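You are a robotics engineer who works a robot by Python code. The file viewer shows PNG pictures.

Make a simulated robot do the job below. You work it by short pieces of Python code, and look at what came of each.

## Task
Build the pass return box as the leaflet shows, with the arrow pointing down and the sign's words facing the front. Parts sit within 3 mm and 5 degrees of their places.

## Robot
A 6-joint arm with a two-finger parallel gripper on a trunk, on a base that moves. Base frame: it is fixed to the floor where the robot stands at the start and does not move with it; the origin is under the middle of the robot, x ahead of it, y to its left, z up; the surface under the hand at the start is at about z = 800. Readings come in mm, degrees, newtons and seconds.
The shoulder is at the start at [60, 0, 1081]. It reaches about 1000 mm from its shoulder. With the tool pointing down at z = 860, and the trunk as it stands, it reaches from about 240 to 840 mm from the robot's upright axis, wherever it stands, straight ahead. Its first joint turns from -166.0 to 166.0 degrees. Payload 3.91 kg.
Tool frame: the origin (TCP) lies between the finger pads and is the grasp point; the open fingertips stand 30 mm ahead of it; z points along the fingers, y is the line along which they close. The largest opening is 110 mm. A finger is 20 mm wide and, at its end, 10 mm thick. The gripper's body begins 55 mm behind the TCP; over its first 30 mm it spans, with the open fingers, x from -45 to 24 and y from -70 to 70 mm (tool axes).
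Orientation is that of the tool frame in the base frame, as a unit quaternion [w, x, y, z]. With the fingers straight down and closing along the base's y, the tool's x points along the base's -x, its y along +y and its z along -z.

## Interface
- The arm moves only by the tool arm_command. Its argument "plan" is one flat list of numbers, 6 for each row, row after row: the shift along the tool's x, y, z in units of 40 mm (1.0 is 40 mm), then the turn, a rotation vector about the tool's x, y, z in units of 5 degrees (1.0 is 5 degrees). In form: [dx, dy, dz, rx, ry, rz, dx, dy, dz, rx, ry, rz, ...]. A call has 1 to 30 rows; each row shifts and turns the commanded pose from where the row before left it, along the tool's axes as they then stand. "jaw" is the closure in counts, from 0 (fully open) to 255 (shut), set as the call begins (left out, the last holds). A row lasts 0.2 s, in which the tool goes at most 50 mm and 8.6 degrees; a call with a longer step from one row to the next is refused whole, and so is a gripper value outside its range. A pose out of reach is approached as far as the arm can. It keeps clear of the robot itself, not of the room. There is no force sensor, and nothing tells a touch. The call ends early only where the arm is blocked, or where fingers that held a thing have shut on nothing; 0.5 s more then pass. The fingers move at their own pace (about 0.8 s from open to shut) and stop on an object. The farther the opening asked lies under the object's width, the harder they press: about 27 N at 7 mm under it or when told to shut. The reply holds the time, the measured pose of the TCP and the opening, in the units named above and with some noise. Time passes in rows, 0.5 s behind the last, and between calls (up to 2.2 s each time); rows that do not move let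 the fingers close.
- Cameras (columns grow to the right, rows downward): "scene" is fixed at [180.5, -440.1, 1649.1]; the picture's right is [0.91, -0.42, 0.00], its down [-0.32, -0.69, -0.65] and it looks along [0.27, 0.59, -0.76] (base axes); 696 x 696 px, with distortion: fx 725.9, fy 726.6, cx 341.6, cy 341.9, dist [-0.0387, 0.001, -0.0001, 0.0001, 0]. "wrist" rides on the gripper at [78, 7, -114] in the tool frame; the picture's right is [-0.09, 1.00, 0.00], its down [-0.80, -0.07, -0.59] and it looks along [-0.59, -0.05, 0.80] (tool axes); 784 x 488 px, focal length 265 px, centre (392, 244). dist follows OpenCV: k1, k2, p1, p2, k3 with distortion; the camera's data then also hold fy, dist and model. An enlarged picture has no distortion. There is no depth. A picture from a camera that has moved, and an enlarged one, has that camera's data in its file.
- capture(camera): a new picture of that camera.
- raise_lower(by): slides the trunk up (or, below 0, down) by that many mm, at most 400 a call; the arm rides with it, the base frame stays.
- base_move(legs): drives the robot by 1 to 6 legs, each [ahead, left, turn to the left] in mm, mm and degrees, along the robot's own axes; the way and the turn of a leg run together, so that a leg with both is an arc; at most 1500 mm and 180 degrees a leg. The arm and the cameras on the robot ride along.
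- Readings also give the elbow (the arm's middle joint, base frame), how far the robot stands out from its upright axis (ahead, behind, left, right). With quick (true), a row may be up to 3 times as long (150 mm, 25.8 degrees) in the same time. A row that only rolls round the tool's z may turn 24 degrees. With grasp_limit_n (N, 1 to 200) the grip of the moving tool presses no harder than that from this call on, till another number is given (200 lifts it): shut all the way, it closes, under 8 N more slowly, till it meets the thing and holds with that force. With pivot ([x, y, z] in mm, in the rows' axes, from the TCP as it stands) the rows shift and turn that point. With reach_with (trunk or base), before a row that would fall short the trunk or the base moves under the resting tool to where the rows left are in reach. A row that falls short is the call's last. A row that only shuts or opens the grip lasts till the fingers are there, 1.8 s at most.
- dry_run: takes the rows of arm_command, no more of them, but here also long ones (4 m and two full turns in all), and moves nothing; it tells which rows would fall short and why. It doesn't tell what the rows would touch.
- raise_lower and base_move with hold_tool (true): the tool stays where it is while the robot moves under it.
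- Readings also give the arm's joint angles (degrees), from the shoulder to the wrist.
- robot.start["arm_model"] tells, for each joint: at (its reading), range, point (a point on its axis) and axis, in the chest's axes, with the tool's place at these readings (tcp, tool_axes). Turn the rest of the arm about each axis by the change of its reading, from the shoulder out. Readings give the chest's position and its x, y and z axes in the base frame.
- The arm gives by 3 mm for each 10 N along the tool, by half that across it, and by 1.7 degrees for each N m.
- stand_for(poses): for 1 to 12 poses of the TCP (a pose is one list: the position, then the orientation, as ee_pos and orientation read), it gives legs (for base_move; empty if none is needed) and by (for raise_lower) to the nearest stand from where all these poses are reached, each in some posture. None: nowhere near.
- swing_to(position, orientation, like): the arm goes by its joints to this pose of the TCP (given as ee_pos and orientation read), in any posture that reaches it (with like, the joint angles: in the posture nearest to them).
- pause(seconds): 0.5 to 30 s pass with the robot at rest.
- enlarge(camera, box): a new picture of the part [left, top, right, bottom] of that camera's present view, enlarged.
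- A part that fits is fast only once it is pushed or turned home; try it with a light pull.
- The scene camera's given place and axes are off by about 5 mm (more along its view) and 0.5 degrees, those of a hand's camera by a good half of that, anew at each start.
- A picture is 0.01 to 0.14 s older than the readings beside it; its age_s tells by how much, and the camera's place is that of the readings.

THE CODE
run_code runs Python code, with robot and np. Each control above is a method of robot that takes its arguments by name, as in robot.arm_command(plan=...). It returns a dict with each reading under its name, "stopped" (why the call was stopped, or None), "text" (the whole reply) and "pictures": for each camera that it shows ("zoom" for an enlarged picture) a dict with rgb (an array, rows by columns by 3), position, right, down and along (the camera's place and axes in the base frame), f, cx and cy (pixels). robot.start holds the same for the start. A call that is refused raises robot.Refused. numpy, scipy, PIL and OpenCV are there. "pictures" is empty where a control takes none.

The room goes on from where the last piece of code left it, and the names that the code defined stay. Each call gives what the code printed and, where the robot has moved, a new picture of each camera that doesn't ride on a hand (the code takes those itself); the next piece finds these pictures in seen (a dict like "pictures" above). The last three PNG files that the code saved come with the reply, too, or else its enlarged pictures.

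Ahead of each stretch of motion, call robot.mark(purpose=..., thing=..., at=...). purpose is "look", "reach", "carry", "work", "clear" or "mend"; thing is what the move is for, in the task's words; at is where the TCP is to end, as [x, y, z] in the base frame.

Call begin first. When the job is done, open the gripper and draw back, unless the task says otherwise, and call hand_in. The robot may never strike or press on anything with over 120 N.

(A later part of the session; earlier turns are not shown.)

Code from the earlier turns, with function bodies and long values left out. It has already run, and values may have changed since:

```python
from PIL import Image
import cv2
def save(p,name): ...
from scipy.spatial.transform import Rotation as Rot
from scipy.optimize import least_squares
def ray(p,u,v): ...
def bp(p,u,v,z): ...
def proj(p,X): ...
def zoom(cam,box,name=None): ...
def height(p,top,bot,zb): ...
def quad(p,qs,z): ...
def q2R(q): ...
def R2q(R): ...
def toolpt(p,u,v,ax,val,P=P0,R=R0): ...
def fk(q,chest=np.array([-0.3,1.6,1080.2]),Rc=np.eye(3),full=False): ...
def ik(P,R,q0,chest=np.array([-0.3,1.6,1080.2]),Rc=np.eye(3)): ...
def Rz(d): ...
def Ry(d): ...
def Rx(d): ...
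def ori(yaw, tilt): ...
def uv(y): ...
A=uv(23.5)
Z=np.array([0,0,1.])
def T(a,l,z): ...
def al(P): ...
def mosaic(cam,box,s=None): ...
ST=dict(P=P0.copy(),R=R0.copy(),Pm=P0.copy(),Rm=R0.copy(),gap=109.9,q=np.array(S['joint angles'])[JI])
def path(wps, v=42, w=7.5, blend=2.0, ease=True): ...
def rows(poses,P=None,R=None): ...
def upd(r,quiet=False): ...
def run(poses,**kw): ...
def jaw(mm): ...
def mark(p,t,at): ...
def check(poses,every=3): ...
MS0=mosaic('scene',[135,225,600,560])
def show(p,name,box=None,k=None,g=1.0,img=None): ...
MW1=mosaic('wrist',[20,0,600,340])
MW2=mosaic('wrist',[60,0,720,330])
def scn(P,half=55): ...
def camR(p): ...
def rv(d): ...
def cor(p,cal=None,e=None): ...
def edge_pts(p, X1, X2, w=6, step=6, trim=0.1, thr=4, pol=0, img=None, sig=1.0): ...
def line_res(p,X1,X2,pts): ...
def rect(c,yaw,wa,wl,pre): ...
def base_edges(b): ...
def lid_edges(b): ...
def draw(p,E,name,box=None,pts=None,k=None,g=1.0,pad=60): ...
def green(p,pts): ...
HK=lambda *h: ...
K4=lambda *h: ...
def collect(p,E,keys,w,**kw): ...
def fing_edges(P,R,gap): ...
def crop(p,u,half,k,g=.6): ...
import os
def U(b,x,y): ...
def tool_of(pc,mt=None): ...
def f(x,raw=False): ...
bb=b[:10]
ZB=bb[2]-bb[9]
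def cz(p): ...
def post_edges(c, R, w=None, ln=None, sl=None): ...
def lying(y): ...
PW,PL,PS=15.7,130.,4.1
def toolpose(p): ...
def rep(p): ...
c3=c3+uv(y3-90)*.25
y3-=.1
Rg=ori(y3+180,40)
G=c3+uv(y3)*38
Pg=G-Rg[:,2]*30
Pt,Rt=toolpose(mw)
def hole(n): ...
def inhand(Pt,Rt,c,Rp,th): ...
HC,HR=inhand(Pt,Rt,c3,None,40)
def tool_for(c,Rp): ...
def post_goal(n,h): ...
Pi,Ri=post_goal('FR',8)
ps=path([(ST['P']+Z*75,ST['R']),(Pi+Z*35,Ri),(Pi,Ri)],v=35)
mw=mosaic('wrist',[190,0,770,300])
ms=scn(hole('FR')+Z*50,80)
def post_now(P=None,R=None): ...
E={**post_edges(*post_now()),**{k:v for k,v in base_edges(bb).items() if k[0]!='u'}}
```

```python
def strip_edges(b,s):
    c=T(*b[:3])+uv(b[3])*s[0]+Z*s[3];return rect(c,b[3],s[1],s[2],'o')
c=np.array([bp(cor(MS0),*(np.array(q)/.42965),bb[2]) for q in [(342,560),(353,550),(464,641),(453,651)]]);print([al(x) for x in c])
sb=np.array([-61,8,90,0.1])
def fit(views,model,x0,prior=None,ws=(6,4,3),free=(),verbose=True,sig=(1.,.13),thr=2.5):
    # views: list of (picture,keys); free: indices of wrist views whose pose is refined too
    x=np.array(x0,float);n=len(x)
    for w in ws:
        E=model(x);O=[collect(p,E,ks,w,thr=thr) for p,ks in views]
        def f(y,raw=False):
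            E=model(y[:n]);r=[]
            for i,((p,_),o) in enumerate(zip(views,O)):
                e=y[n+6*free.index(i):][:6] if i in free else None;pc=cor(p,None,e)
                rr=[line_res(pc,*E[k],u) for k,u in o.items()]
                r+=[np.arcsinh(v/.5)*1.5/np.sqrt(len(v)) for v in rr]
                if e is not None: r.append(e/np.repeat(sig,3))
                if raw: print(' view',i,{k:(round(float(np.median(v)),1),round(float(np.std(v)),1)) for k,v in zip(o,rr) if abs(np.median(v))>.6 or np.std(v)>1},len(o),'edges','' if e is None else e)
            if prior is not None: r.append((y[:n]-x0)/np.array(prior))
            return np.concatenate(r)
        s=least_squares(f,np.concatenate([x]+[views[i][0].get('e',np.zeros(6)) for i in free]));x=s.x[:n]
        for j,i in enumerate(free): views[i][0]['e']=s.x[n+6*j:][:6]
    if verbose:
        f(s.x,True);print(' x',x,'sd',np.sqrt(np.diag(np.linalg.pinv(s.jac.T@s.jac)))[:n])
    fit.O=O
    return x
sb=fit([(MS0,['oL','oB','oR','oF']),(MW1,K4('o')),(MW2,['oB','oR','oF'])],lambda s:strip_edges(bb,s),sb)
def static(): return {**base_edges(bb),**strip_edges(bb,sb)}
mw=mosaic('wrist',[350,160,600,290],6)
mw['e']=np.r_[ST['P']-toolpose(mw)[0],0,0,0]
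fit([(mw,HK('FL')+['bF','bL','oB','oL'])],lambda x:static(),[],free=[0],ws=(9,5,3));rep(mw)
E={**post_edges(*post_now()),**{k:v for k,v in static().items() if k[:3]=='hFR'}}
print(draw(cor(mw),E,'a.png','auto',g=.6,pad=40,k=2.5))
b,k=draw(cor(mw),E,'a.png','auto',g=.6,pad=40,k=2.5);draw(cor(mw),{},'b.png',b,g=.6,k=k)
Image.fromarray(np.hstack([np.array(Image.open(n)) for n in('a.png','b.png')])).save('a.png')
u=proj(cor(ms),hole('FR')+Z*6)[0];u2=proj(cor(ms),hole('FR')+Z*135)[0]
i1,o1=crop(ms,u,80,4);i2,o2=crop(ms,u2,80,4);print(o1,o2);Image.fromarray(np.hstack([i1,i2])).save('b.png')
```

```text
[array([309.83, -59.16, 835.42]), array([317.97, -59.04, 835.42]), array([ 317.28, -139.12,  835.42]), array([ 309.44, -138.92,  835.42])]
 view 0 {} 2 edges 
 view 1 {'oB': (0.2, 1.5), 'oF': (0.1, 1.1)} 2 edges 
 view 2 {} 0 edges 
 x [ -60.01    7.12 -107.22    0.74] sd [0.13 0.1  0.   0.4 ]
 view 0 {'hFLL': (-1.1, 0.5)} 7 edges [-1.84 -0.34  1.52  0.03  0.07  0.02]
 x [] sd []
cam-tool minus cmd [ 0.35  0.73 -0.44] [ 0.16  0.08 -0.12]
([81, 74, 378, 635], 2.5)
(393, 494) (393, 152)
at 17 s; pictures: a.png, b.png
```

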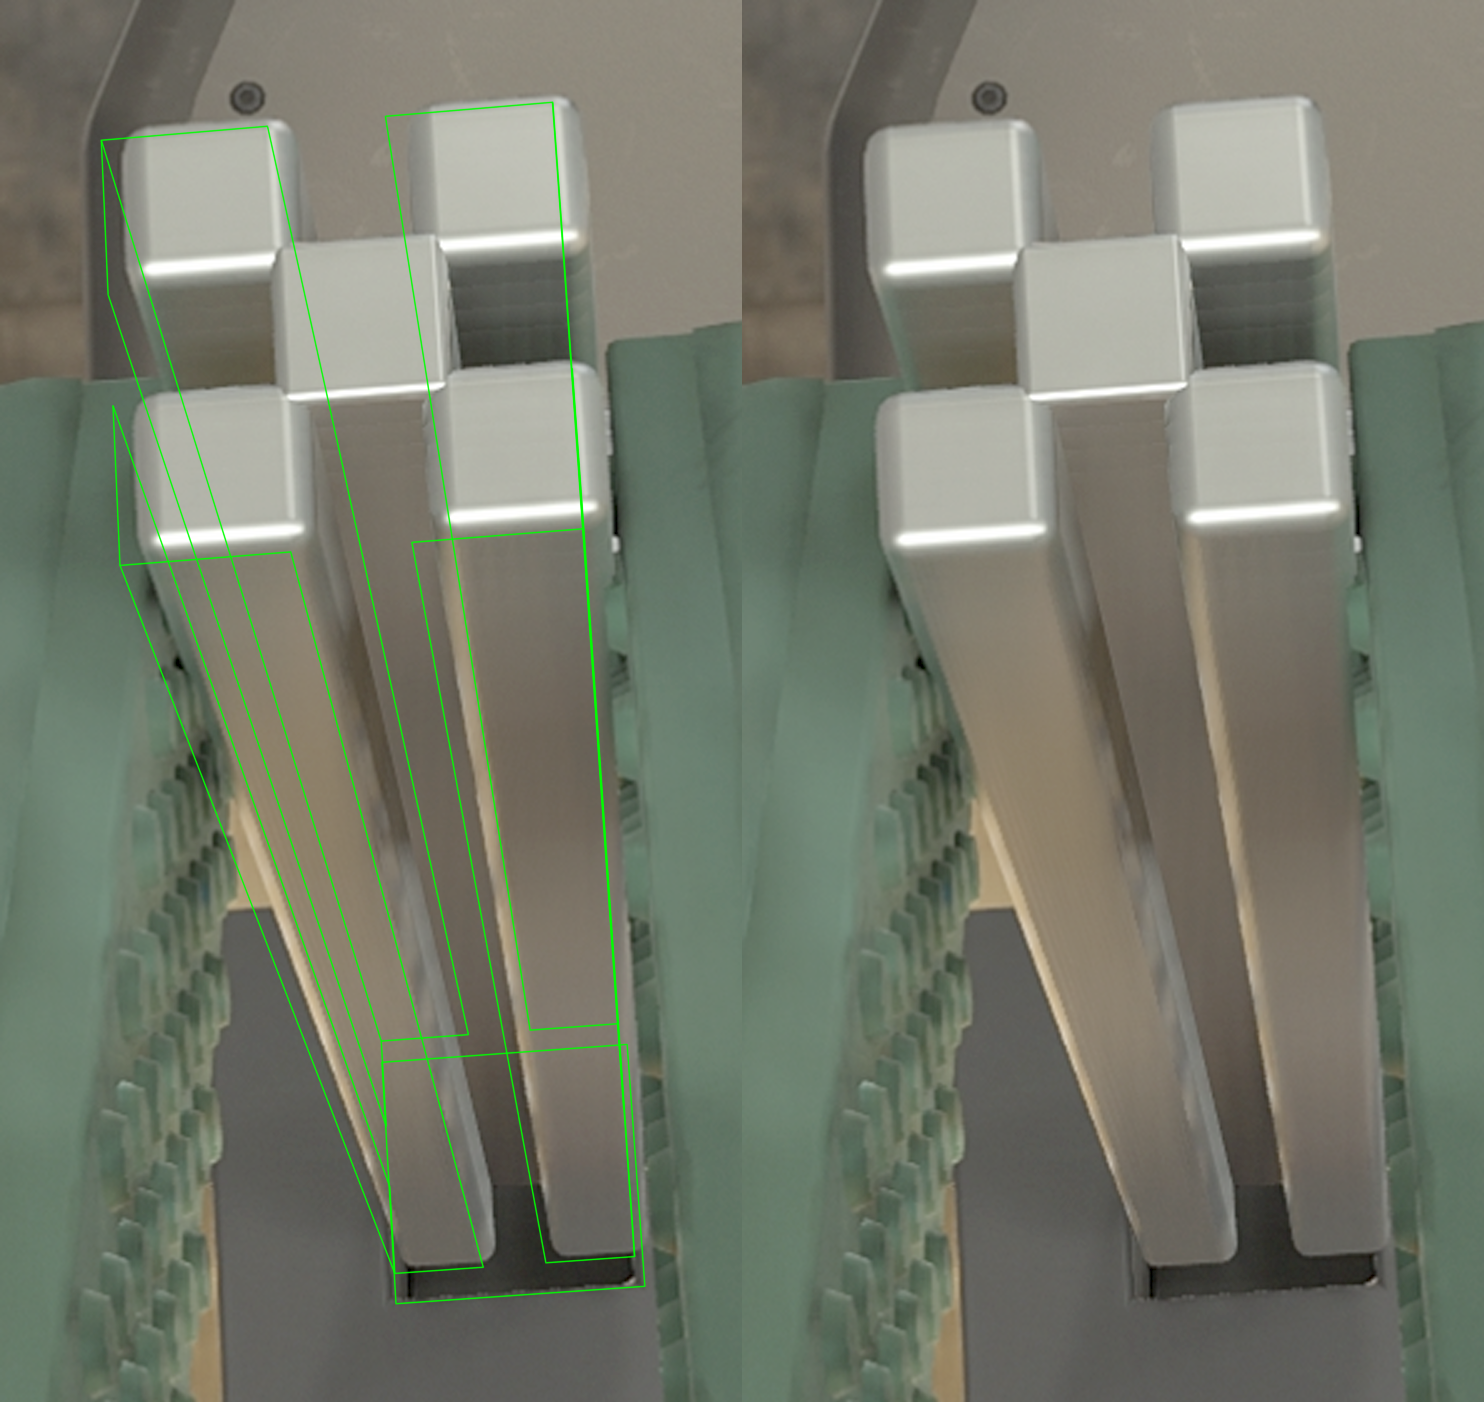

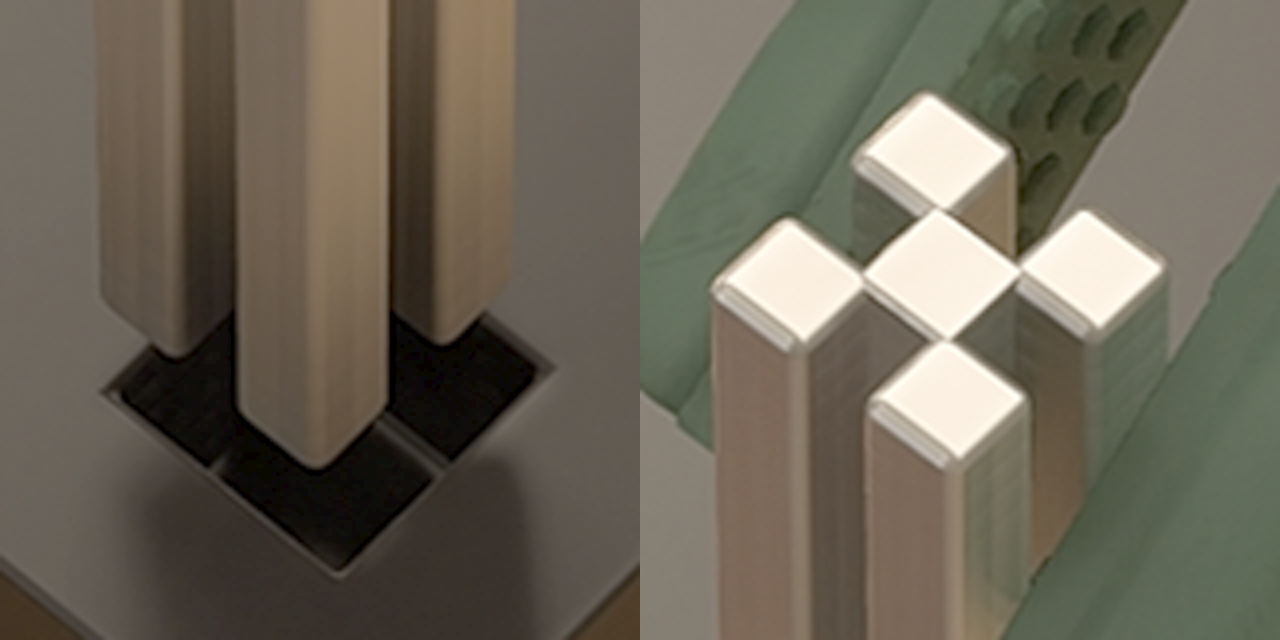

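```python
PW,PL,PS=16.,130.,4.
def sil(box,o,pre):
    c,R,h,r=box;oc=R.T@(o-c);E={}
    for k in range(3):
        i,j=[a for a in range(3) if a!=k]
        for si in(1,-1):
            for sj in(1,-1):
                if (si*oc[i]>h[i])==(sj*oc[j]>h[j]): continue
                m=np.zeros(3);m[i]=si*(h[i]-r);m[j]=sj*(h[j]-r);d=np.eye(3)[k];n=np.zeros(3);n[i]=si;n[j]=sj
                v=np.cross(d,oc-m);v/=np.linalg.norm(v);v*=np.sign(v@n)
                E[f'{pre}{"xyz"[k]}{"+" if si>0 else "-"}{"+" if sj>0 else "-"}']=tuple(c+R@(m+r*v+s*d*(h[k]-r)) for s in(-1,1))
    return E
def sil1(box,o,key):
    c,R,h,r=box;oc=R.T@(o-c);k='xyz'.index(key[-3]);si,sj=[1 if a=='+' else -1 for a in key[-2:]];i,j=[a for a in range(3) if a!=k]
    m=np.zeros(3);m[i]=si*(h[i]-r);m[j]=sj*(h[j]-r);d=np.eye(3)[k];n=np.zeros(3);n[i]=si;n[j]=sj
    v=np.cross(d,oc-m);v/=np.linalg.norm(v);v*=np.sign(v@n)
    return tuple(c+R@(m+r*v+s*d*(h[k]-r)) for s in(-1,1))
def post_boxes(c,R):
    B={f'r{"+" if i>0 else "-"}{"+" if j>0 else "-"}':(c+R@np.array([5.*i,5.*j,0]),R,np.array([3,3,PL/2]),.8) for i in(1,-1) for j in(1,-1)}
    B['co']=(c,R,np.array([3,3,PL/2]),.3);return B
def hand_boxes(P,R,gap):
    b=lambda c,h:(P+R@np.array(c,float),R,np.array(h,float),0)
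    return [b((0,s*(gap/2+5.5),-12),(12,5.8,44)) for s in(1,-1)]+[b((0,s*(gap/2+9),-27),(12,9,31)) for s in(1,-1)]+[b((0,0,-65),(22,64,12)),b((0,0,-95),(26,64,20)),b((-33,0,-90),(14,20,22)),b((0,0,-190),(45,45,80)),b((86,8,-124),(22,20,22))]
def hit(o,d,box,shr=0):
    c,R,h,r=box;o=R.T@(o-c);d=R.T@d;h=h-shr;d=np.where(abs(d)<1e-9,1e-9,d)
    t1=(-h-o)/d;t2=(h-o)/d;a=np.minimum(t1,t2).max();b=np.maximum(t1,t2).min()
    return a if a<b and a>0 else np.inf
def visible(pc,X1,X2,pts,occ):
    out=[]
    for u in pts:
        o,d=ray(pc,*u);e=X2-X1;t,s=np.linalg.lstsq(np.stack([d,-e],1),X1-o,rcond=None)[0];X=X1+s*e;t=np.linalg.norm(X-o);d=(X-o)/t
        out.append(all(hit(o,d,b,.3 if b[3]>0 else 0)>t-1 for b in occ))
    return np.array(out,bool)
def fitbox(views,model,x0,prior,stat=None,occ=(),ws=(8,5,3,2),thr=2.5,skip=lambda i,k:False,sig=(1.,.13),verbose=True):
    # views: pictures; stat: {view index: static edge keys} -> these wrist views get their pose refined
    stat=stat or {};free=[i for i in stat if views[i]['cam']=='wrist'];x=np.array(x0,float);n=len(x);SE=static()
    for w in ws:
        B=model(x);O=[];OS=[]
        for i,p in enumerate(views):
            pc=cor(p);o={};os_={};hb=hand_boxes(*(toolpose(p) if p['cam']=='wrist' else (p['Pc'],p['Rc'])),p['gap'])+list(occ)
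            for bn,b in B.items():
                for k,e in sil(b,pc['position'],bn).items():
                    if skip(i,k): continue
                    u=edge_pts(pc,*e,w=w,thr=thr,trim=.06 if np.linalg.norm(e[1]-e[0])>20 else .2)
                    if len(u): u=u[visible(pc,*e,u,hb+[v for m,v in B.items() if m!=bn])]
                    if len(u)>=3: o[k]=u
            for k in stat.get(i,[]):
                u=edge_pts(pc,*SE[k],w=w,thr=thr)
                if len(u): u=u[visible(pc,*SE[k],u,hb+[(b[0],b[1],b[2]+1,0) for b in B.values()])]
                if len(u)>=3: os_[k]=u
            O.append(o);OS.append(os_)
        def f(y,raw=False):
            B=model(y[:n]);r=[]
            for i,p in enumerate(views):
                e=y[n+6*free.index(i):][:6] if i in free else None;pc=cor(p,None,e)
                rr={k:line_res(pc,*sil1(B[k[:-3]],pc['position'],k),u) for k,u in O[i].items()}
                rr.update({k:line_res(pc,*SE[k],u) for k,u in OS[i].items()})
                r+=[np.arcsinh(v/.5)*min(1.5,.45*np.sqrt(len(v)))/np.sqrt(len(v)) for v in rr.values()]
                if e is not None: r.append(e/np.repeat(sig,3))
                if raw: print(' view',i,len(rr),'edges',{k:round(float(np.median(v)),1) for k,v in rr.items() if abs(np.median(v))>.9},'' if e is None else e)
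            r.append((y[:n]-x0)/np.array(prior));return np.concatenate(r)
        s=least_squares(f,np.concatenate([x]+[views[i].get('e',np.zeros(6)) for i in free]),max_nfev=25);x=s.x[:n]
        for j,i in enumerate(free): views[i]['e']=s.x[n+6*j:][:6]
    if verbose: f(s.x,True);print(' x',x,'sd',np.sqrt(np.diag(np.linalg.pinv(s.jac.T@s.jac)))[:n])
    fitbox.pts=[np.concatenate(list(a.values())+list(b.values())+[np.zeros((0,2))]) for a,b in zip(O,OS)]
    return x
def sils(B,p):
    E={}
    for n,b in B.items(): E.update(sil(b,cor(p)['position'],n))
    return E
def side(views,B,name,extra={},pad=40,g=.6,H=1000,pts=True):
    ims=[]
    for i,p in enumerate(views):
        draw(cor(p),{**sils(B,p),**extra},'/tmp/t.png','auto',pts=fitbox.pts[i] if pts else None,pad=pad,g=g);im=np.array(Image.open('/tmp/t.png'));k=min(H/im.shape[0],1000/im.shape[1])
        im=cv2.resize(im,None,fx=k,fy=k,interpolation=cv2.INTER_AREA);ims.append(im)
    h=max(i.shape[0] for i in ims)
    Image.fromarray(np.hstack([np.pad(i,((0,h-i.shape[0]),(0,0),(0,0))) for i in ims])).save(name)
def moved(c,R,x): return c+T(*x[:3]),rv(T(*x[3:6]))@R
sb=fit([(MS0,['oL','oB','oR','oF']),(MW1,K4('o')),(MW2,['oB','oR','oF'])],lambda s:strip_edges(bb,s),[-60,8,80,.1],prior=[1,1,1,.3])
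fit([(mw,HK('FL')+['bF','bL','oB','oL'])],lambda x:static(),[],free=[0],ws=(5,3))
c0,Rp0=post_now(*toolpose(mw))
SK=HK('FL','FR')+['bF','bL','bR']+K4('o')
xx=fitbox([mw,ms],lambda x:post_boxes(*moved(c0,Rp0,x)),np.zeros(6),[2,2,2,1,1,.4],stat={0:SK,1:HK('FR')+['bF','bR','oR','oB']})
c1,Rp1=moved(c0,Rp0,xx);rep(mw)
print('foot-hole',al(c1-Rp1[:,2]*65-hole('FR')),'top',al(c1+Rp1[:,2]*65-hole('FR')),'rot',al(np.degrees(Rot.from_matrix(Rp1@Rz(bb[3]).T).as_rotvec())))
side([mw,ms],post_boxes(c1,Rp1),'a.png',{k:v for k,v in static().items() if k[:3]=='hFR'})
```

```text
view 0 {} 4 edges 
 view 1 {} 4 edges 
 view 2 {} 3 edges 
 x [-59.93   7.18  80.27   0.46] sd [0.03 0.07 0.09 0.07]
 view 0 {'hFLL': (-1.3, 0.4)} 8 edges [-1.92  0.06  0.98 -0.    0.1   0.06]
 x [] sd []
 view 0 32 edges {'r++x++': -1.0, 'r++y-+': -1.1, 'r-+x-+': -1.0, 'hFLL': -1.2} [-1.99  0.15  1.03 -0.    0.03  0.14]
 view 1 24 edges {'hFRF': 1.1} 
 x [-0.45 -0.1   0.87 -0.18 -0.16 -0.11] sd [0.06 0.06 0.15 0.03 0.04 0.14]
cam-tool minus cmd [ 0.4   1.24 -0.93] [ 0.11  0.05 -0.  ]
foot-hole [-0.09  1.17  7.93] top [ -0.19   1.25 137.93] rot [-0.04 -0.05 -0.18]
at 17 s; pictures: t.png, a.png
```

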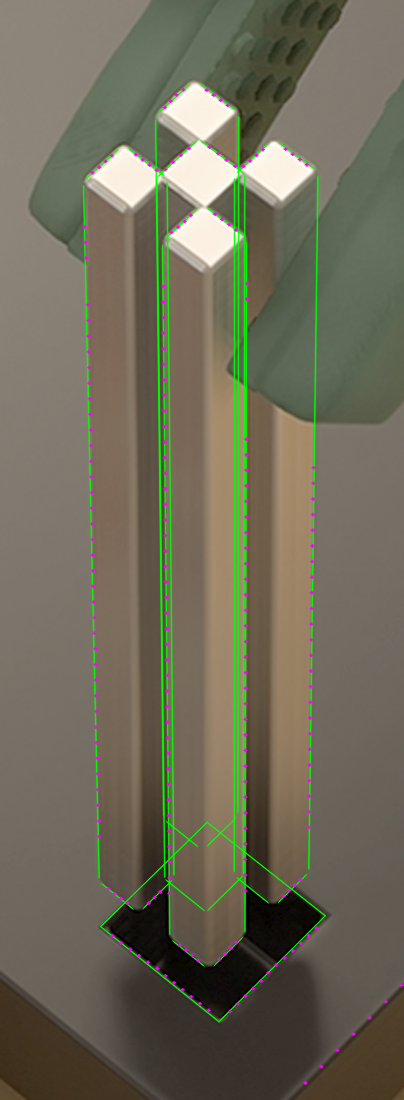

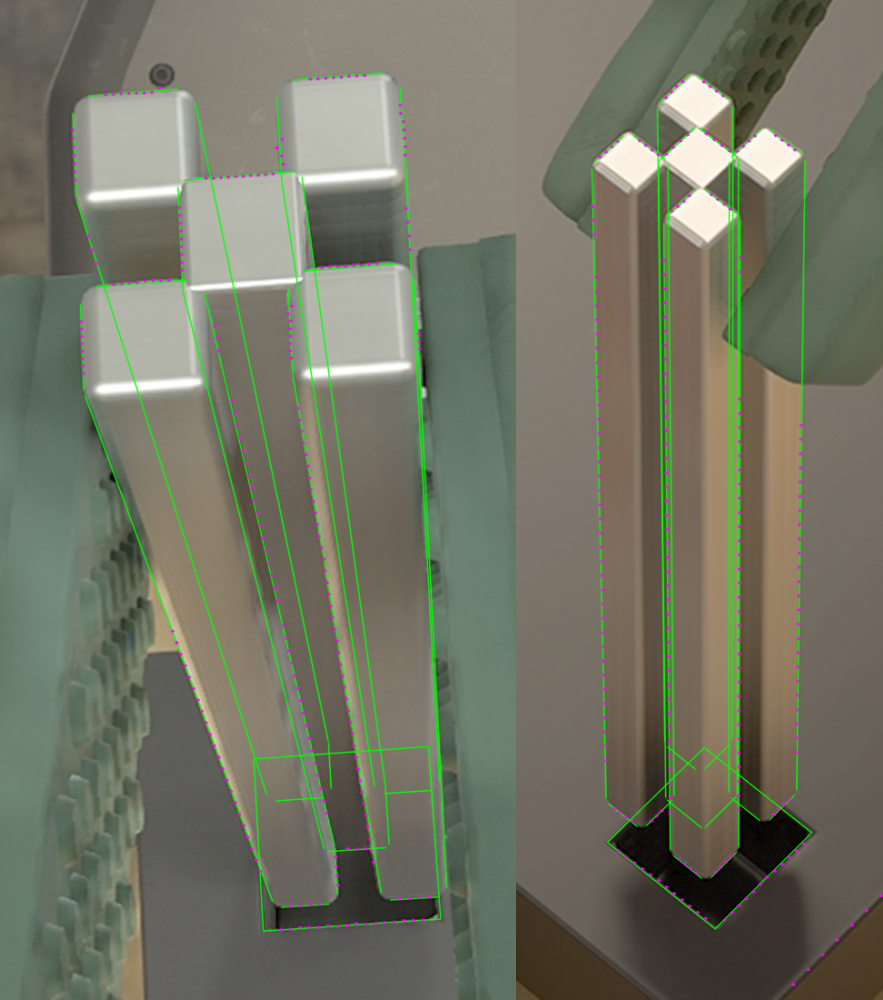

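```python
def side(views,B,name,extra={},pad=40,g=.6,H=900,pts=True):
    ims=[]
    for i,p in enumerate(views):
        draw(cor(p),{**sils(B,p),**extra},name,'auto',pts=fitbox.pts[i] if pts else None,pad=pad,g=g);im=np.array(Image.open(name));k=min(H/im.shape[0],1000/im.shape[1])
        im=cv2.resize(im,None,fx=k,fy=k,interpolation=cv2.INTER_AREA);ims.append(im)
    h=max(i.shape[0] for i in ims)
    Image.fromarray(np.hstack([np.pad(i,((0,h-i.shape[0]),(0,0),(0,0))) for i in ims])).save(name)
os.remove('/tmp/t.png')
def rdeg(R): return np.degrees(Rot.from_matrix(R).as_rotvec())
def set_hand(mw,c,R):
    global HC,HR,DP
    P,Rt=toolpose(mw);HC=Rt.T@(c-P);HR=Rt.T@R;DP=P-mw['Pc']
set_hand(mw,c1,Rp1)
STAND={}
def wview(box,s=6):
    p=mosaic('wrist',box,s);P,R=toolpose(p);p['e']=np.r_[(ST['P']+DP-P)*.75,rdeg(ST['R']@R.T)*.3];return p
def meas_post(n,ws=(9,6,3,2)):
    global mw,ms,c1,Rp1
    mw=wview([340,130,600,290] if n[1]=='R' else [170,130,430,290]);ms=scn(hole(n)+Z*45,56)
    occ=[(c,R,np.array([9,9,66.]),0) for c,R in STAND.values()]
    c0,Rp0=post_now(*toolpose(mw))
    SK=HK(*[h for h in('FL','FR','RL','RR') if h not in STAND])+K4('b','o')
    xx=fitbox([mw,ms],lambda x:post_boxes(*moved(c0,Rp0,x)),np.zeros(6),[2,2,2,1,1,.4],stat={0:SK,1:SK},occ=occ,ws=ws)
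    c1,Rp1=moved(c0,Rp0,xx);rep(mw);set_hand(mw,c1,Rp1)
    print('foot-hole',al(c1-Rp1[:,2]*65-hole(n)),'top',al(c1+Rp1[:,2]*65-hole(n)),'rot',al(rdeg(Rp1@Rz(bb[3]).T)),'HC',HC)
    side([mw,ms],post_boxes(c1,Rp1),'a.png',{k:v for k,v in static().items() if k[:3]=='h'+n})
def aim(cg,Rg_,c=None,R=None):
    # commanded pose that takes the measured part pose (c1,Rp1) to the goal
    c=c1 if c is None else c;R=Rp1 if R is None else R
    D=Rg_@R.T;return cg+D@(ST['P']-c),D@ST['R']
Pn,Rn=aim(hole('FR')+Z*(65+1.5),Rz(bb[3]))
run(path([(Pn,Rn)],v=5))
meas_post('FR')
```

```text
t 17.8 stop None alz [ 352.09 -169.56  961.3 ] err [ 1.27  0.54 -0.74] rot [ 0.07  0.08 -0.3 ] gap 15.3 q [-13.3  48.1  94.8  -7.7  86.7  -6.2] chest [1.3, 0.2, 1080.1]
 view 0 27 edges {'r++x++': -1.0, 'r++y-+': -1.1, 'hFLL': -1.3, 'oL': 1.1} [-0.24 -0.38  0.95 -0.01  0.04  0.14]
 view 1 29 edges {} 
 x [ 0.02 -1.1   0.83  0.04  0.01  0.13] sd [0.08 0.08 0.18 0.04 0.04 0.15]
cam-tool minus cmd [ 0.63 -0.17  0.01] [ 0.1  -0.03 -0.24]
foot-hole [ 0.38 -1.35  2.28] top [  0.18  -1.33 132.28] rot [-0.01 -0.09 -0.13] HC [-30.9   -0.16  55.5 ]
at 18 s; pictures: scene, a.png
```

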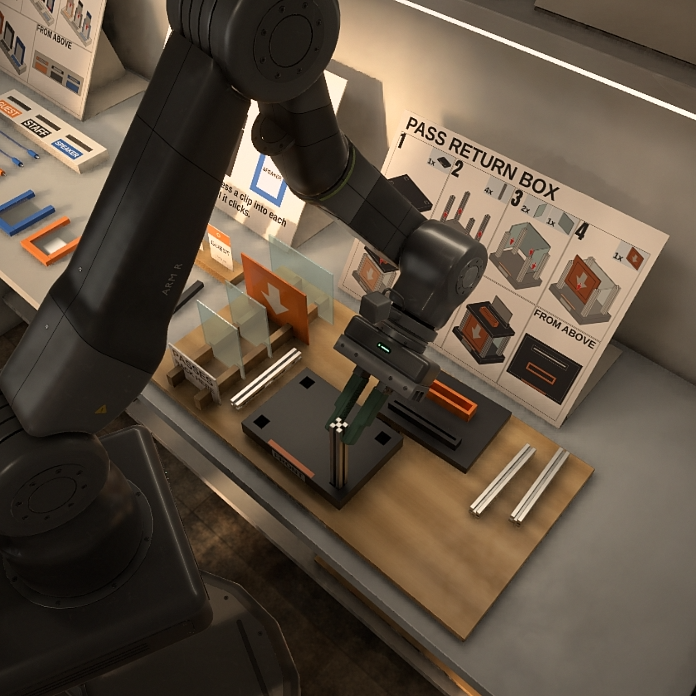

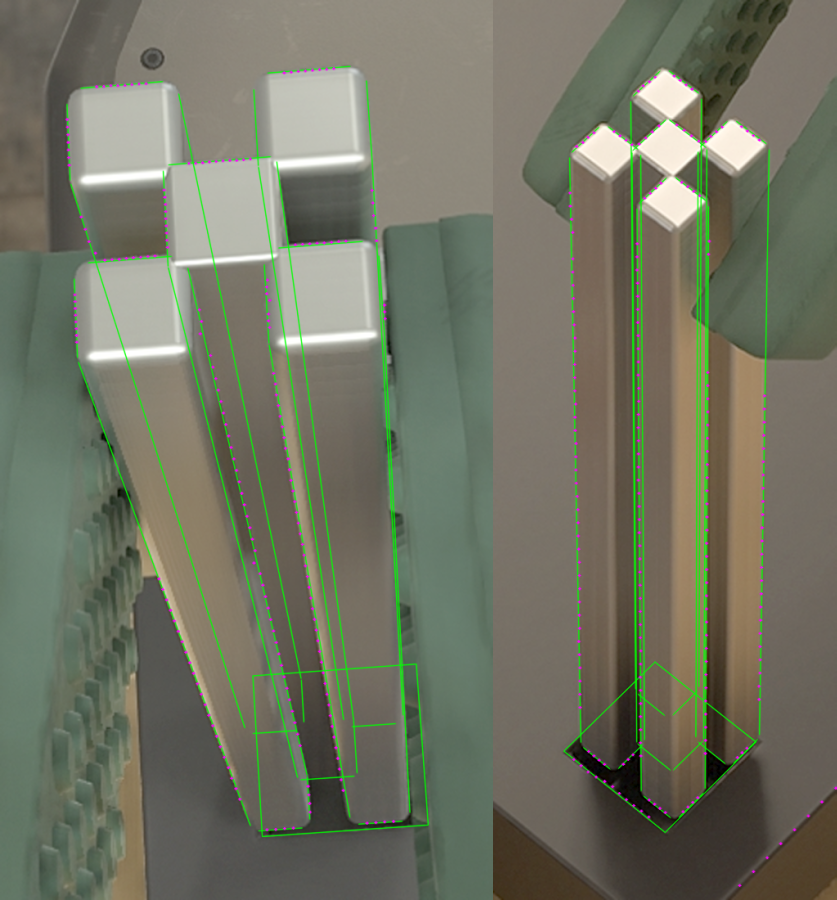

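```python
Pn,Rn=aim(hole('FR')+Z*(65+1.0),Rp1)
run(path([(Pn,Rn)],v=5))
meas_post('FR')
```

```text
t 18.3 stop None alz [ 350.29 -170.19  961.9 ] err [-0.26 -1.43  1.15] rot [ 0.1  -0.03 -0.19] gap 15.3 q [-13.5  48.1  94.9  -7.6  86.6  -6.1] chest [1.3, 0.2, 1080.1]
 view 0 29 edges {'r++x++': -1.7, 'r-+x++': 1.3, 'r-+x-+': -1.7, 'hFLL': -1.3, 'oL': 1.4} [-0.2  -1.32  1.17 -0.01  0.1   0.07]
 view 1 28 edges {} 
 x [-0.33 -0.93  0.66  0.06  0.01  0.04] sd [0.07 0.08 0.18 0.04 0.04 0.14]
cam-tool minus cmd [ 0.76 -1.04  1.12] [ 0.1   0.03 -0.21]
foot-hole [-0.01 -0.92  1.64] top [ -0.22  -0.93 131.64] rot [ 0.   -0.1  -0.05] HC [-31.16  -0.2   55.95]
at 18 s; pictures: scene, a.png
```

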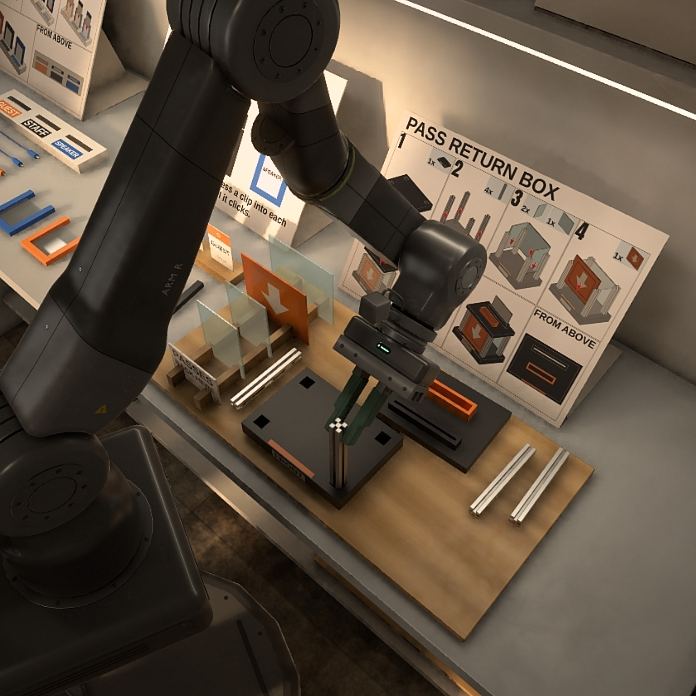

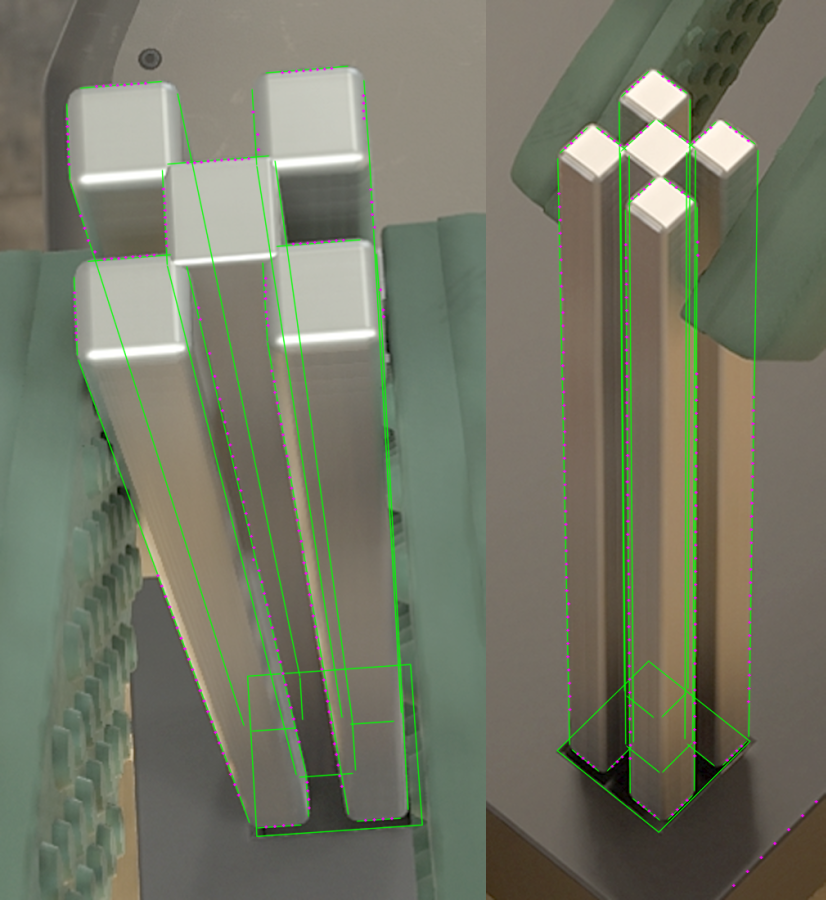

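```python
meas_post('FR')
```

```text
view 0 29 edges {'r++x++': -1.6, 'r-+x++': 1.3, 'hFLL': -1.3, 'bR': -1.4, 'oL': 1.3} [-0.2  -1.3   1.05 -0.01  0.11  0.08]
 view 1 28 edges {} 
 x [-0.23 -0.2   0.26  0.05  0.08  0.02] sd [0.07 0.07 0.17 0.04 0.04 0.14]
cam-tool minus cmd [ 0.76 -1.02  1.  ] [ 0.11  0.04 -0.2 ]
foot-hole [ 0.01 -0.89  1.58] top [ -0.19  -0.9  131.58] rot [ 0.01 -0.09 -0.01] HC [-31.14  -0.2   55.9 ]
at 18 s; pictures: a.png
```

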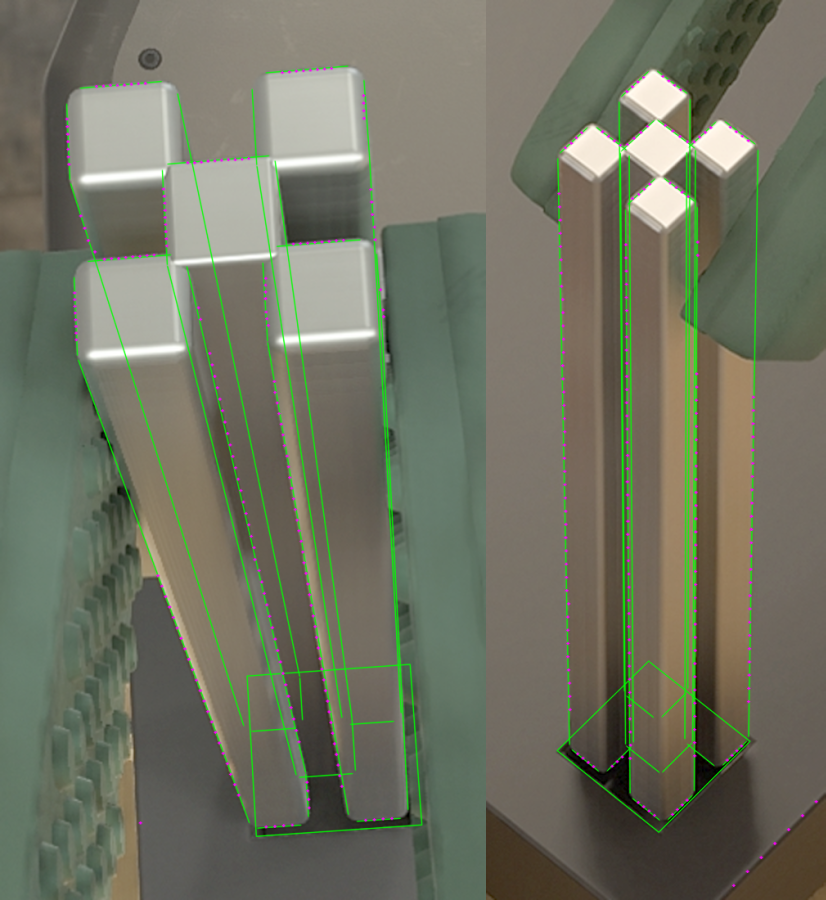

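```python
upd(robot.pause(seconds=0.5));meas_post('FR')
```

```text
t 18.8 stop None alz [ 350.29 -170.19  961.9 ] err [-0.26 -1.43  1.15] rot [ 0.1  -0.03 -0.19] gap 15.3 q [-13.5  48.1  94.9  -7.6  86.6  -6.1] chest [1.3, 0.2, 1080.1]
 view 0 31 edges {'r++x++': -1.5, 'r-+x++': 1.3, 'r-+x-+': -1.0, 'hFLL': -1.4, 'oL': 1.0} [-0.98 -0.62  0.57 -0.04  0.04  0.09]
 view 1 28 edges {} 
 x [-0.64  0.73 -0.06  0.03  0.07 -0.09] sd [0.07 0.07 0.16 0.03 0.04 0.14]
cam-tool minus cmd [ 0.29 -0.04  0.52] [ 0.07 -0.01 -0.22]
foot-hole [-0.38  0.06  1.23] top [ -0.59   0.09 131.23] rot [-0.01 -0.09 -0.12] HC [-31.05  -0.17  55.78]
at 19 s; pictures: scene, a.png
```

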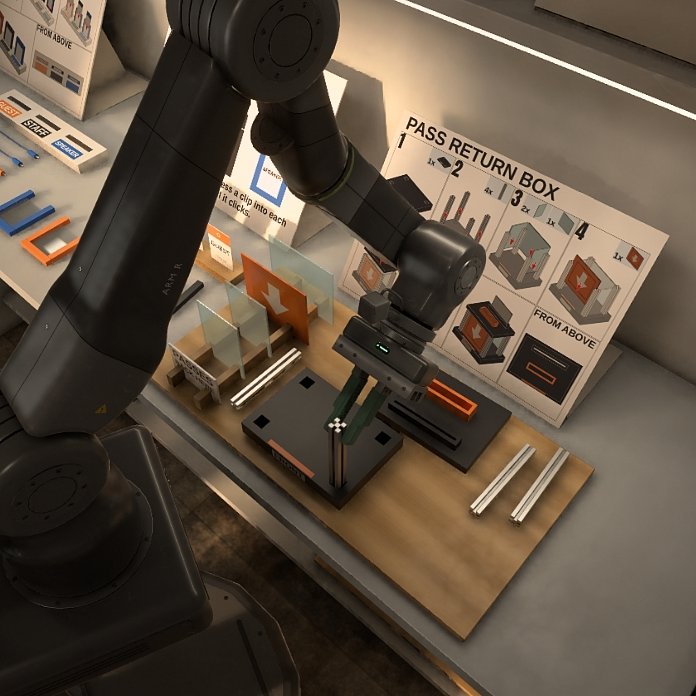

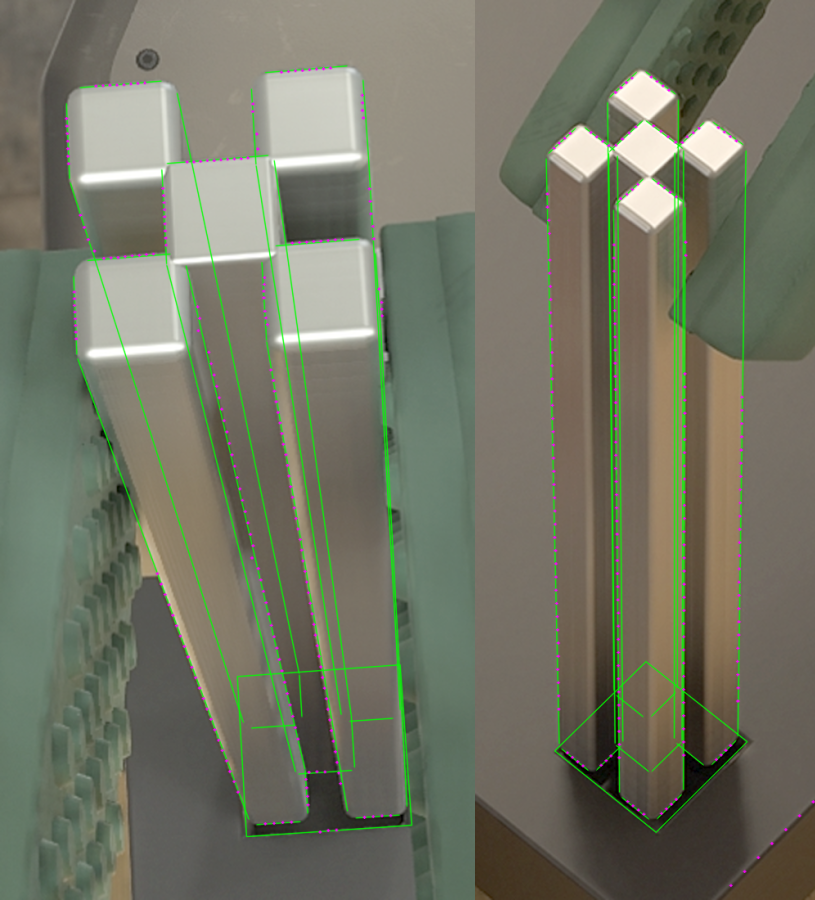

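```python
def hold(ps,n=3): return ps+[ps[-1]]*n
Pn,Rn=aim(hole('FR')+Z*65,Rp1)   # commanded pose with the foot at the mouth
ps=[(Pn+Z*h,Rn) for h in (1,0,-1.5,-4,-8,-12,-15)]
run(hold(ps,2))
meas_post('FR')
```

```text
t 20.7 stop None alz [ 350.98 -170.6   944.2 ] err [-0.05 -1.76 -0.32] rot [ 0.07 -0.18 -0.2 ] gap 15.3 q [-13.4  50.   95.   -7.7  84.5  -5.9] chest [1.4, 0.2, 1080.1]
 view 0 29 edges {'r++x++': -1.0, 'r-+x++': 1.2, 'hFLL': -1.5, 'oL': 1.1} [-0.23 -1.15  1.46 -0.1   0.12  0.11]
 view 1 23 edges {} 
 x [-0.5  -0.34  0.01 -0.    0.08 -0.04] sd [0.07 0.07 0.18 0.05 0.07 0.14]
cam-tool minus cmd [ 0.05 -0.12  0.24] [ 0.02 -0.06 -0.2 ]
foot-hole [ -0.08  -0.2  -15.48] top [ -0.43  -0.09 114.52] rot [-0.05 -0.15 -0.15] HC [-31.14  -0.17  55.95]
at 21 s; pictures: scene, a.png
```

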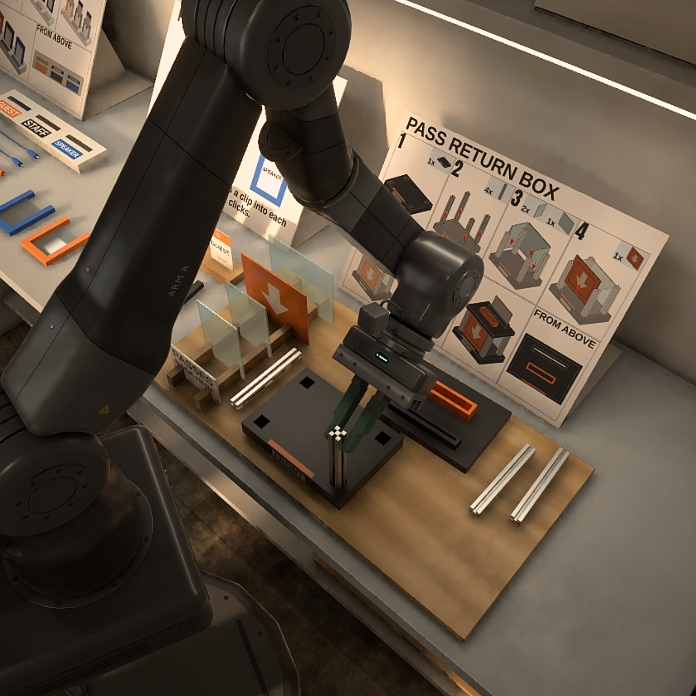

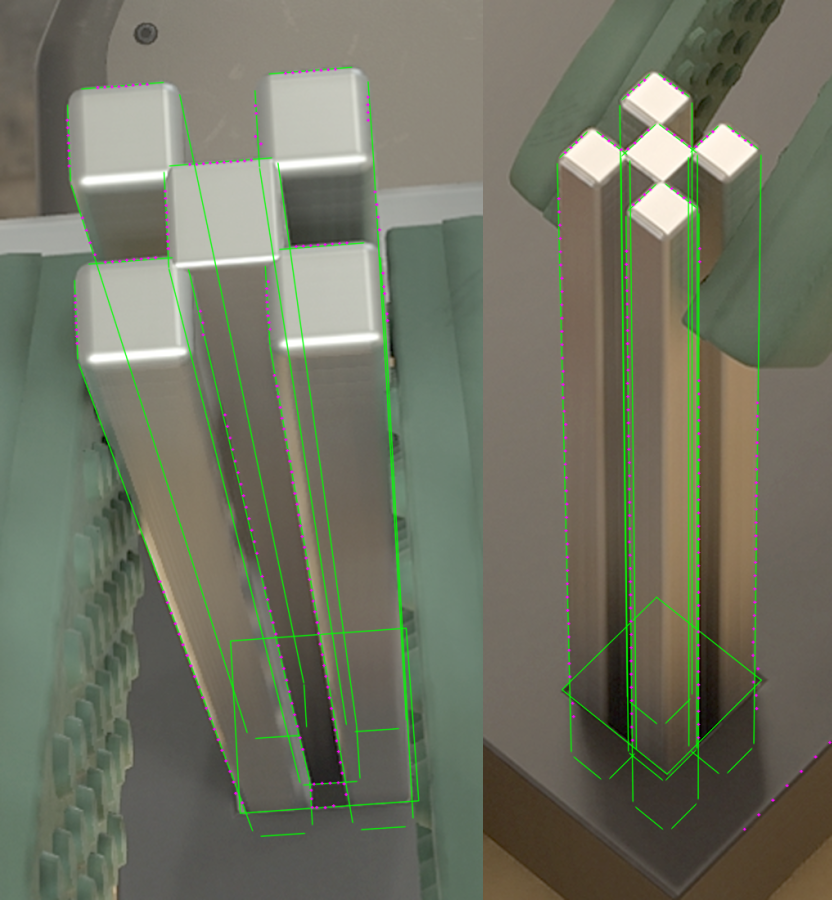

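```python
mark('work','first post',Pn-Z*20)
run(hold([(Pn+Z*h+A*.2,Rn) for h in (-17.5,-20,-22,-23.5)],2))
meas_post('FR',ws=(14,9,5,3,2))
```

```text
t 22.0 stop None alz [ 352.99 -167.99  939.9 ] err [1.76 0.85 3.88] rot [ 0.    0.51 -0.09] gap 15.3 q [-13.5  51.   94.3  -7.7  85.   -5.8] chest [0.2, -0.9, 1080.0]
 view 0 25 edges {'r-+x++': 1.5, 'hFLL': -1.7} [-0.91 -0.54  1.   -0.08  0.11  0.12]
 view 1 23 edges {} 
 x [ 0.48  0.05  4.31 -0.03  0.21  0.02] sd [0.18 0.16 0.22 0.09 0.12 0.15]
cam-tool minus cmd [1.5  0.08 5.81] [-0.07  0.73 -0.14]
foot-hole [ -0.05  -0.2  -18.32] top [  1.16   0.08 111.67] rot [-0.12  0.53 -0.12] HC [-31.31  -0.18  56.12]
at 22 s; pictures: scene, a.png
```

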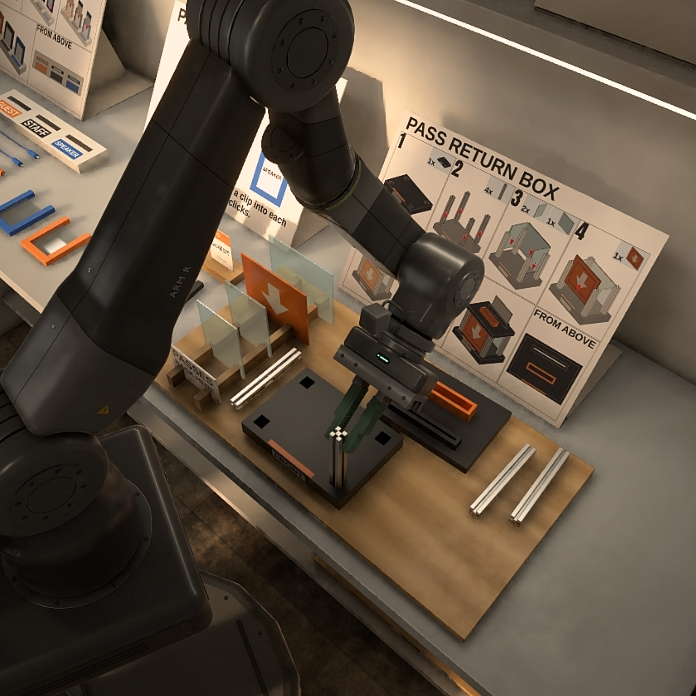

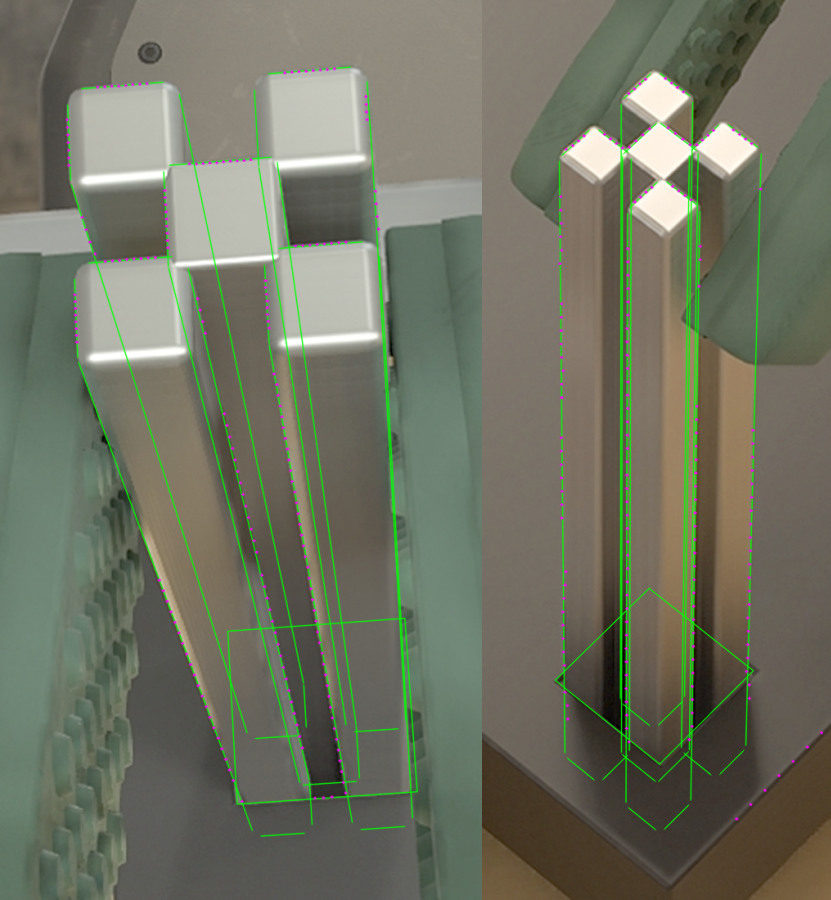

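```python
run(hold([(Pn+Z*h+A*.2,Rn) for h in (-20.5,-18,-16)],3))
DP=np.zeros(3)
meas_post('FR',ws=(14,9,5,3,2))
ims=[]
for p,n in ((MW2,'FR'),(MW2,'RR'),(MW1,'FL')):
    E={**rect(hole(n),bb[3],16.8,16.8,'a'),**rect(hole(n)-Z*18,bb[3],16.8,16.8,'b')};u=proj(cor(p),hole(n))[0].astype(int);col=[]
    for e in (E,{}):
        draw(cor(p),e,'b.png',[*(u-70),*(u+70)],k=3,g=.35);col.append(np.array(Image.open('b.png')))
    ims.append(np.vstack(col))
Image.fromarray(np.hstack(ims)).save('b.png')
```

```text
t 23.3 stop None alz [ 352.11 -170.01  942.8 ] err [ 0.89 -1.17 -0.72] rot [ 0.1  -0.03 -0.19] gap 15.3 q [-13.4  50.3  94.8  -7.6  84.5  -5.9] chest [2.6, 0.9, 1081.1]
 view 0 27 edges {'r++x++': -1.8, 'r-+x++': 1.2, 'hFLL': -1.6} [-0.85 -1.61  0.71 -0.1   0.08  0.08]
 view 1 23 edges {} 
 x [-0.28 -0.42  0.46 -0.06  0.17  0.07] sd [0.07 0.08 0.19 0.05 0.07 0.14]
cam-tool minus cmd [ 0.28 -0.11  0.21] [ 0.01  0.09 -0.2 ]
foot-hole [  0.02  -0.23 -16.6 ] top [ -0.07  -0.09 113.39] rot [-0.06 -0.04 -0.1 ] HC [-31.23  -0.19  56.08]
at 23 s; pictures: scene, a.png, b.png
```

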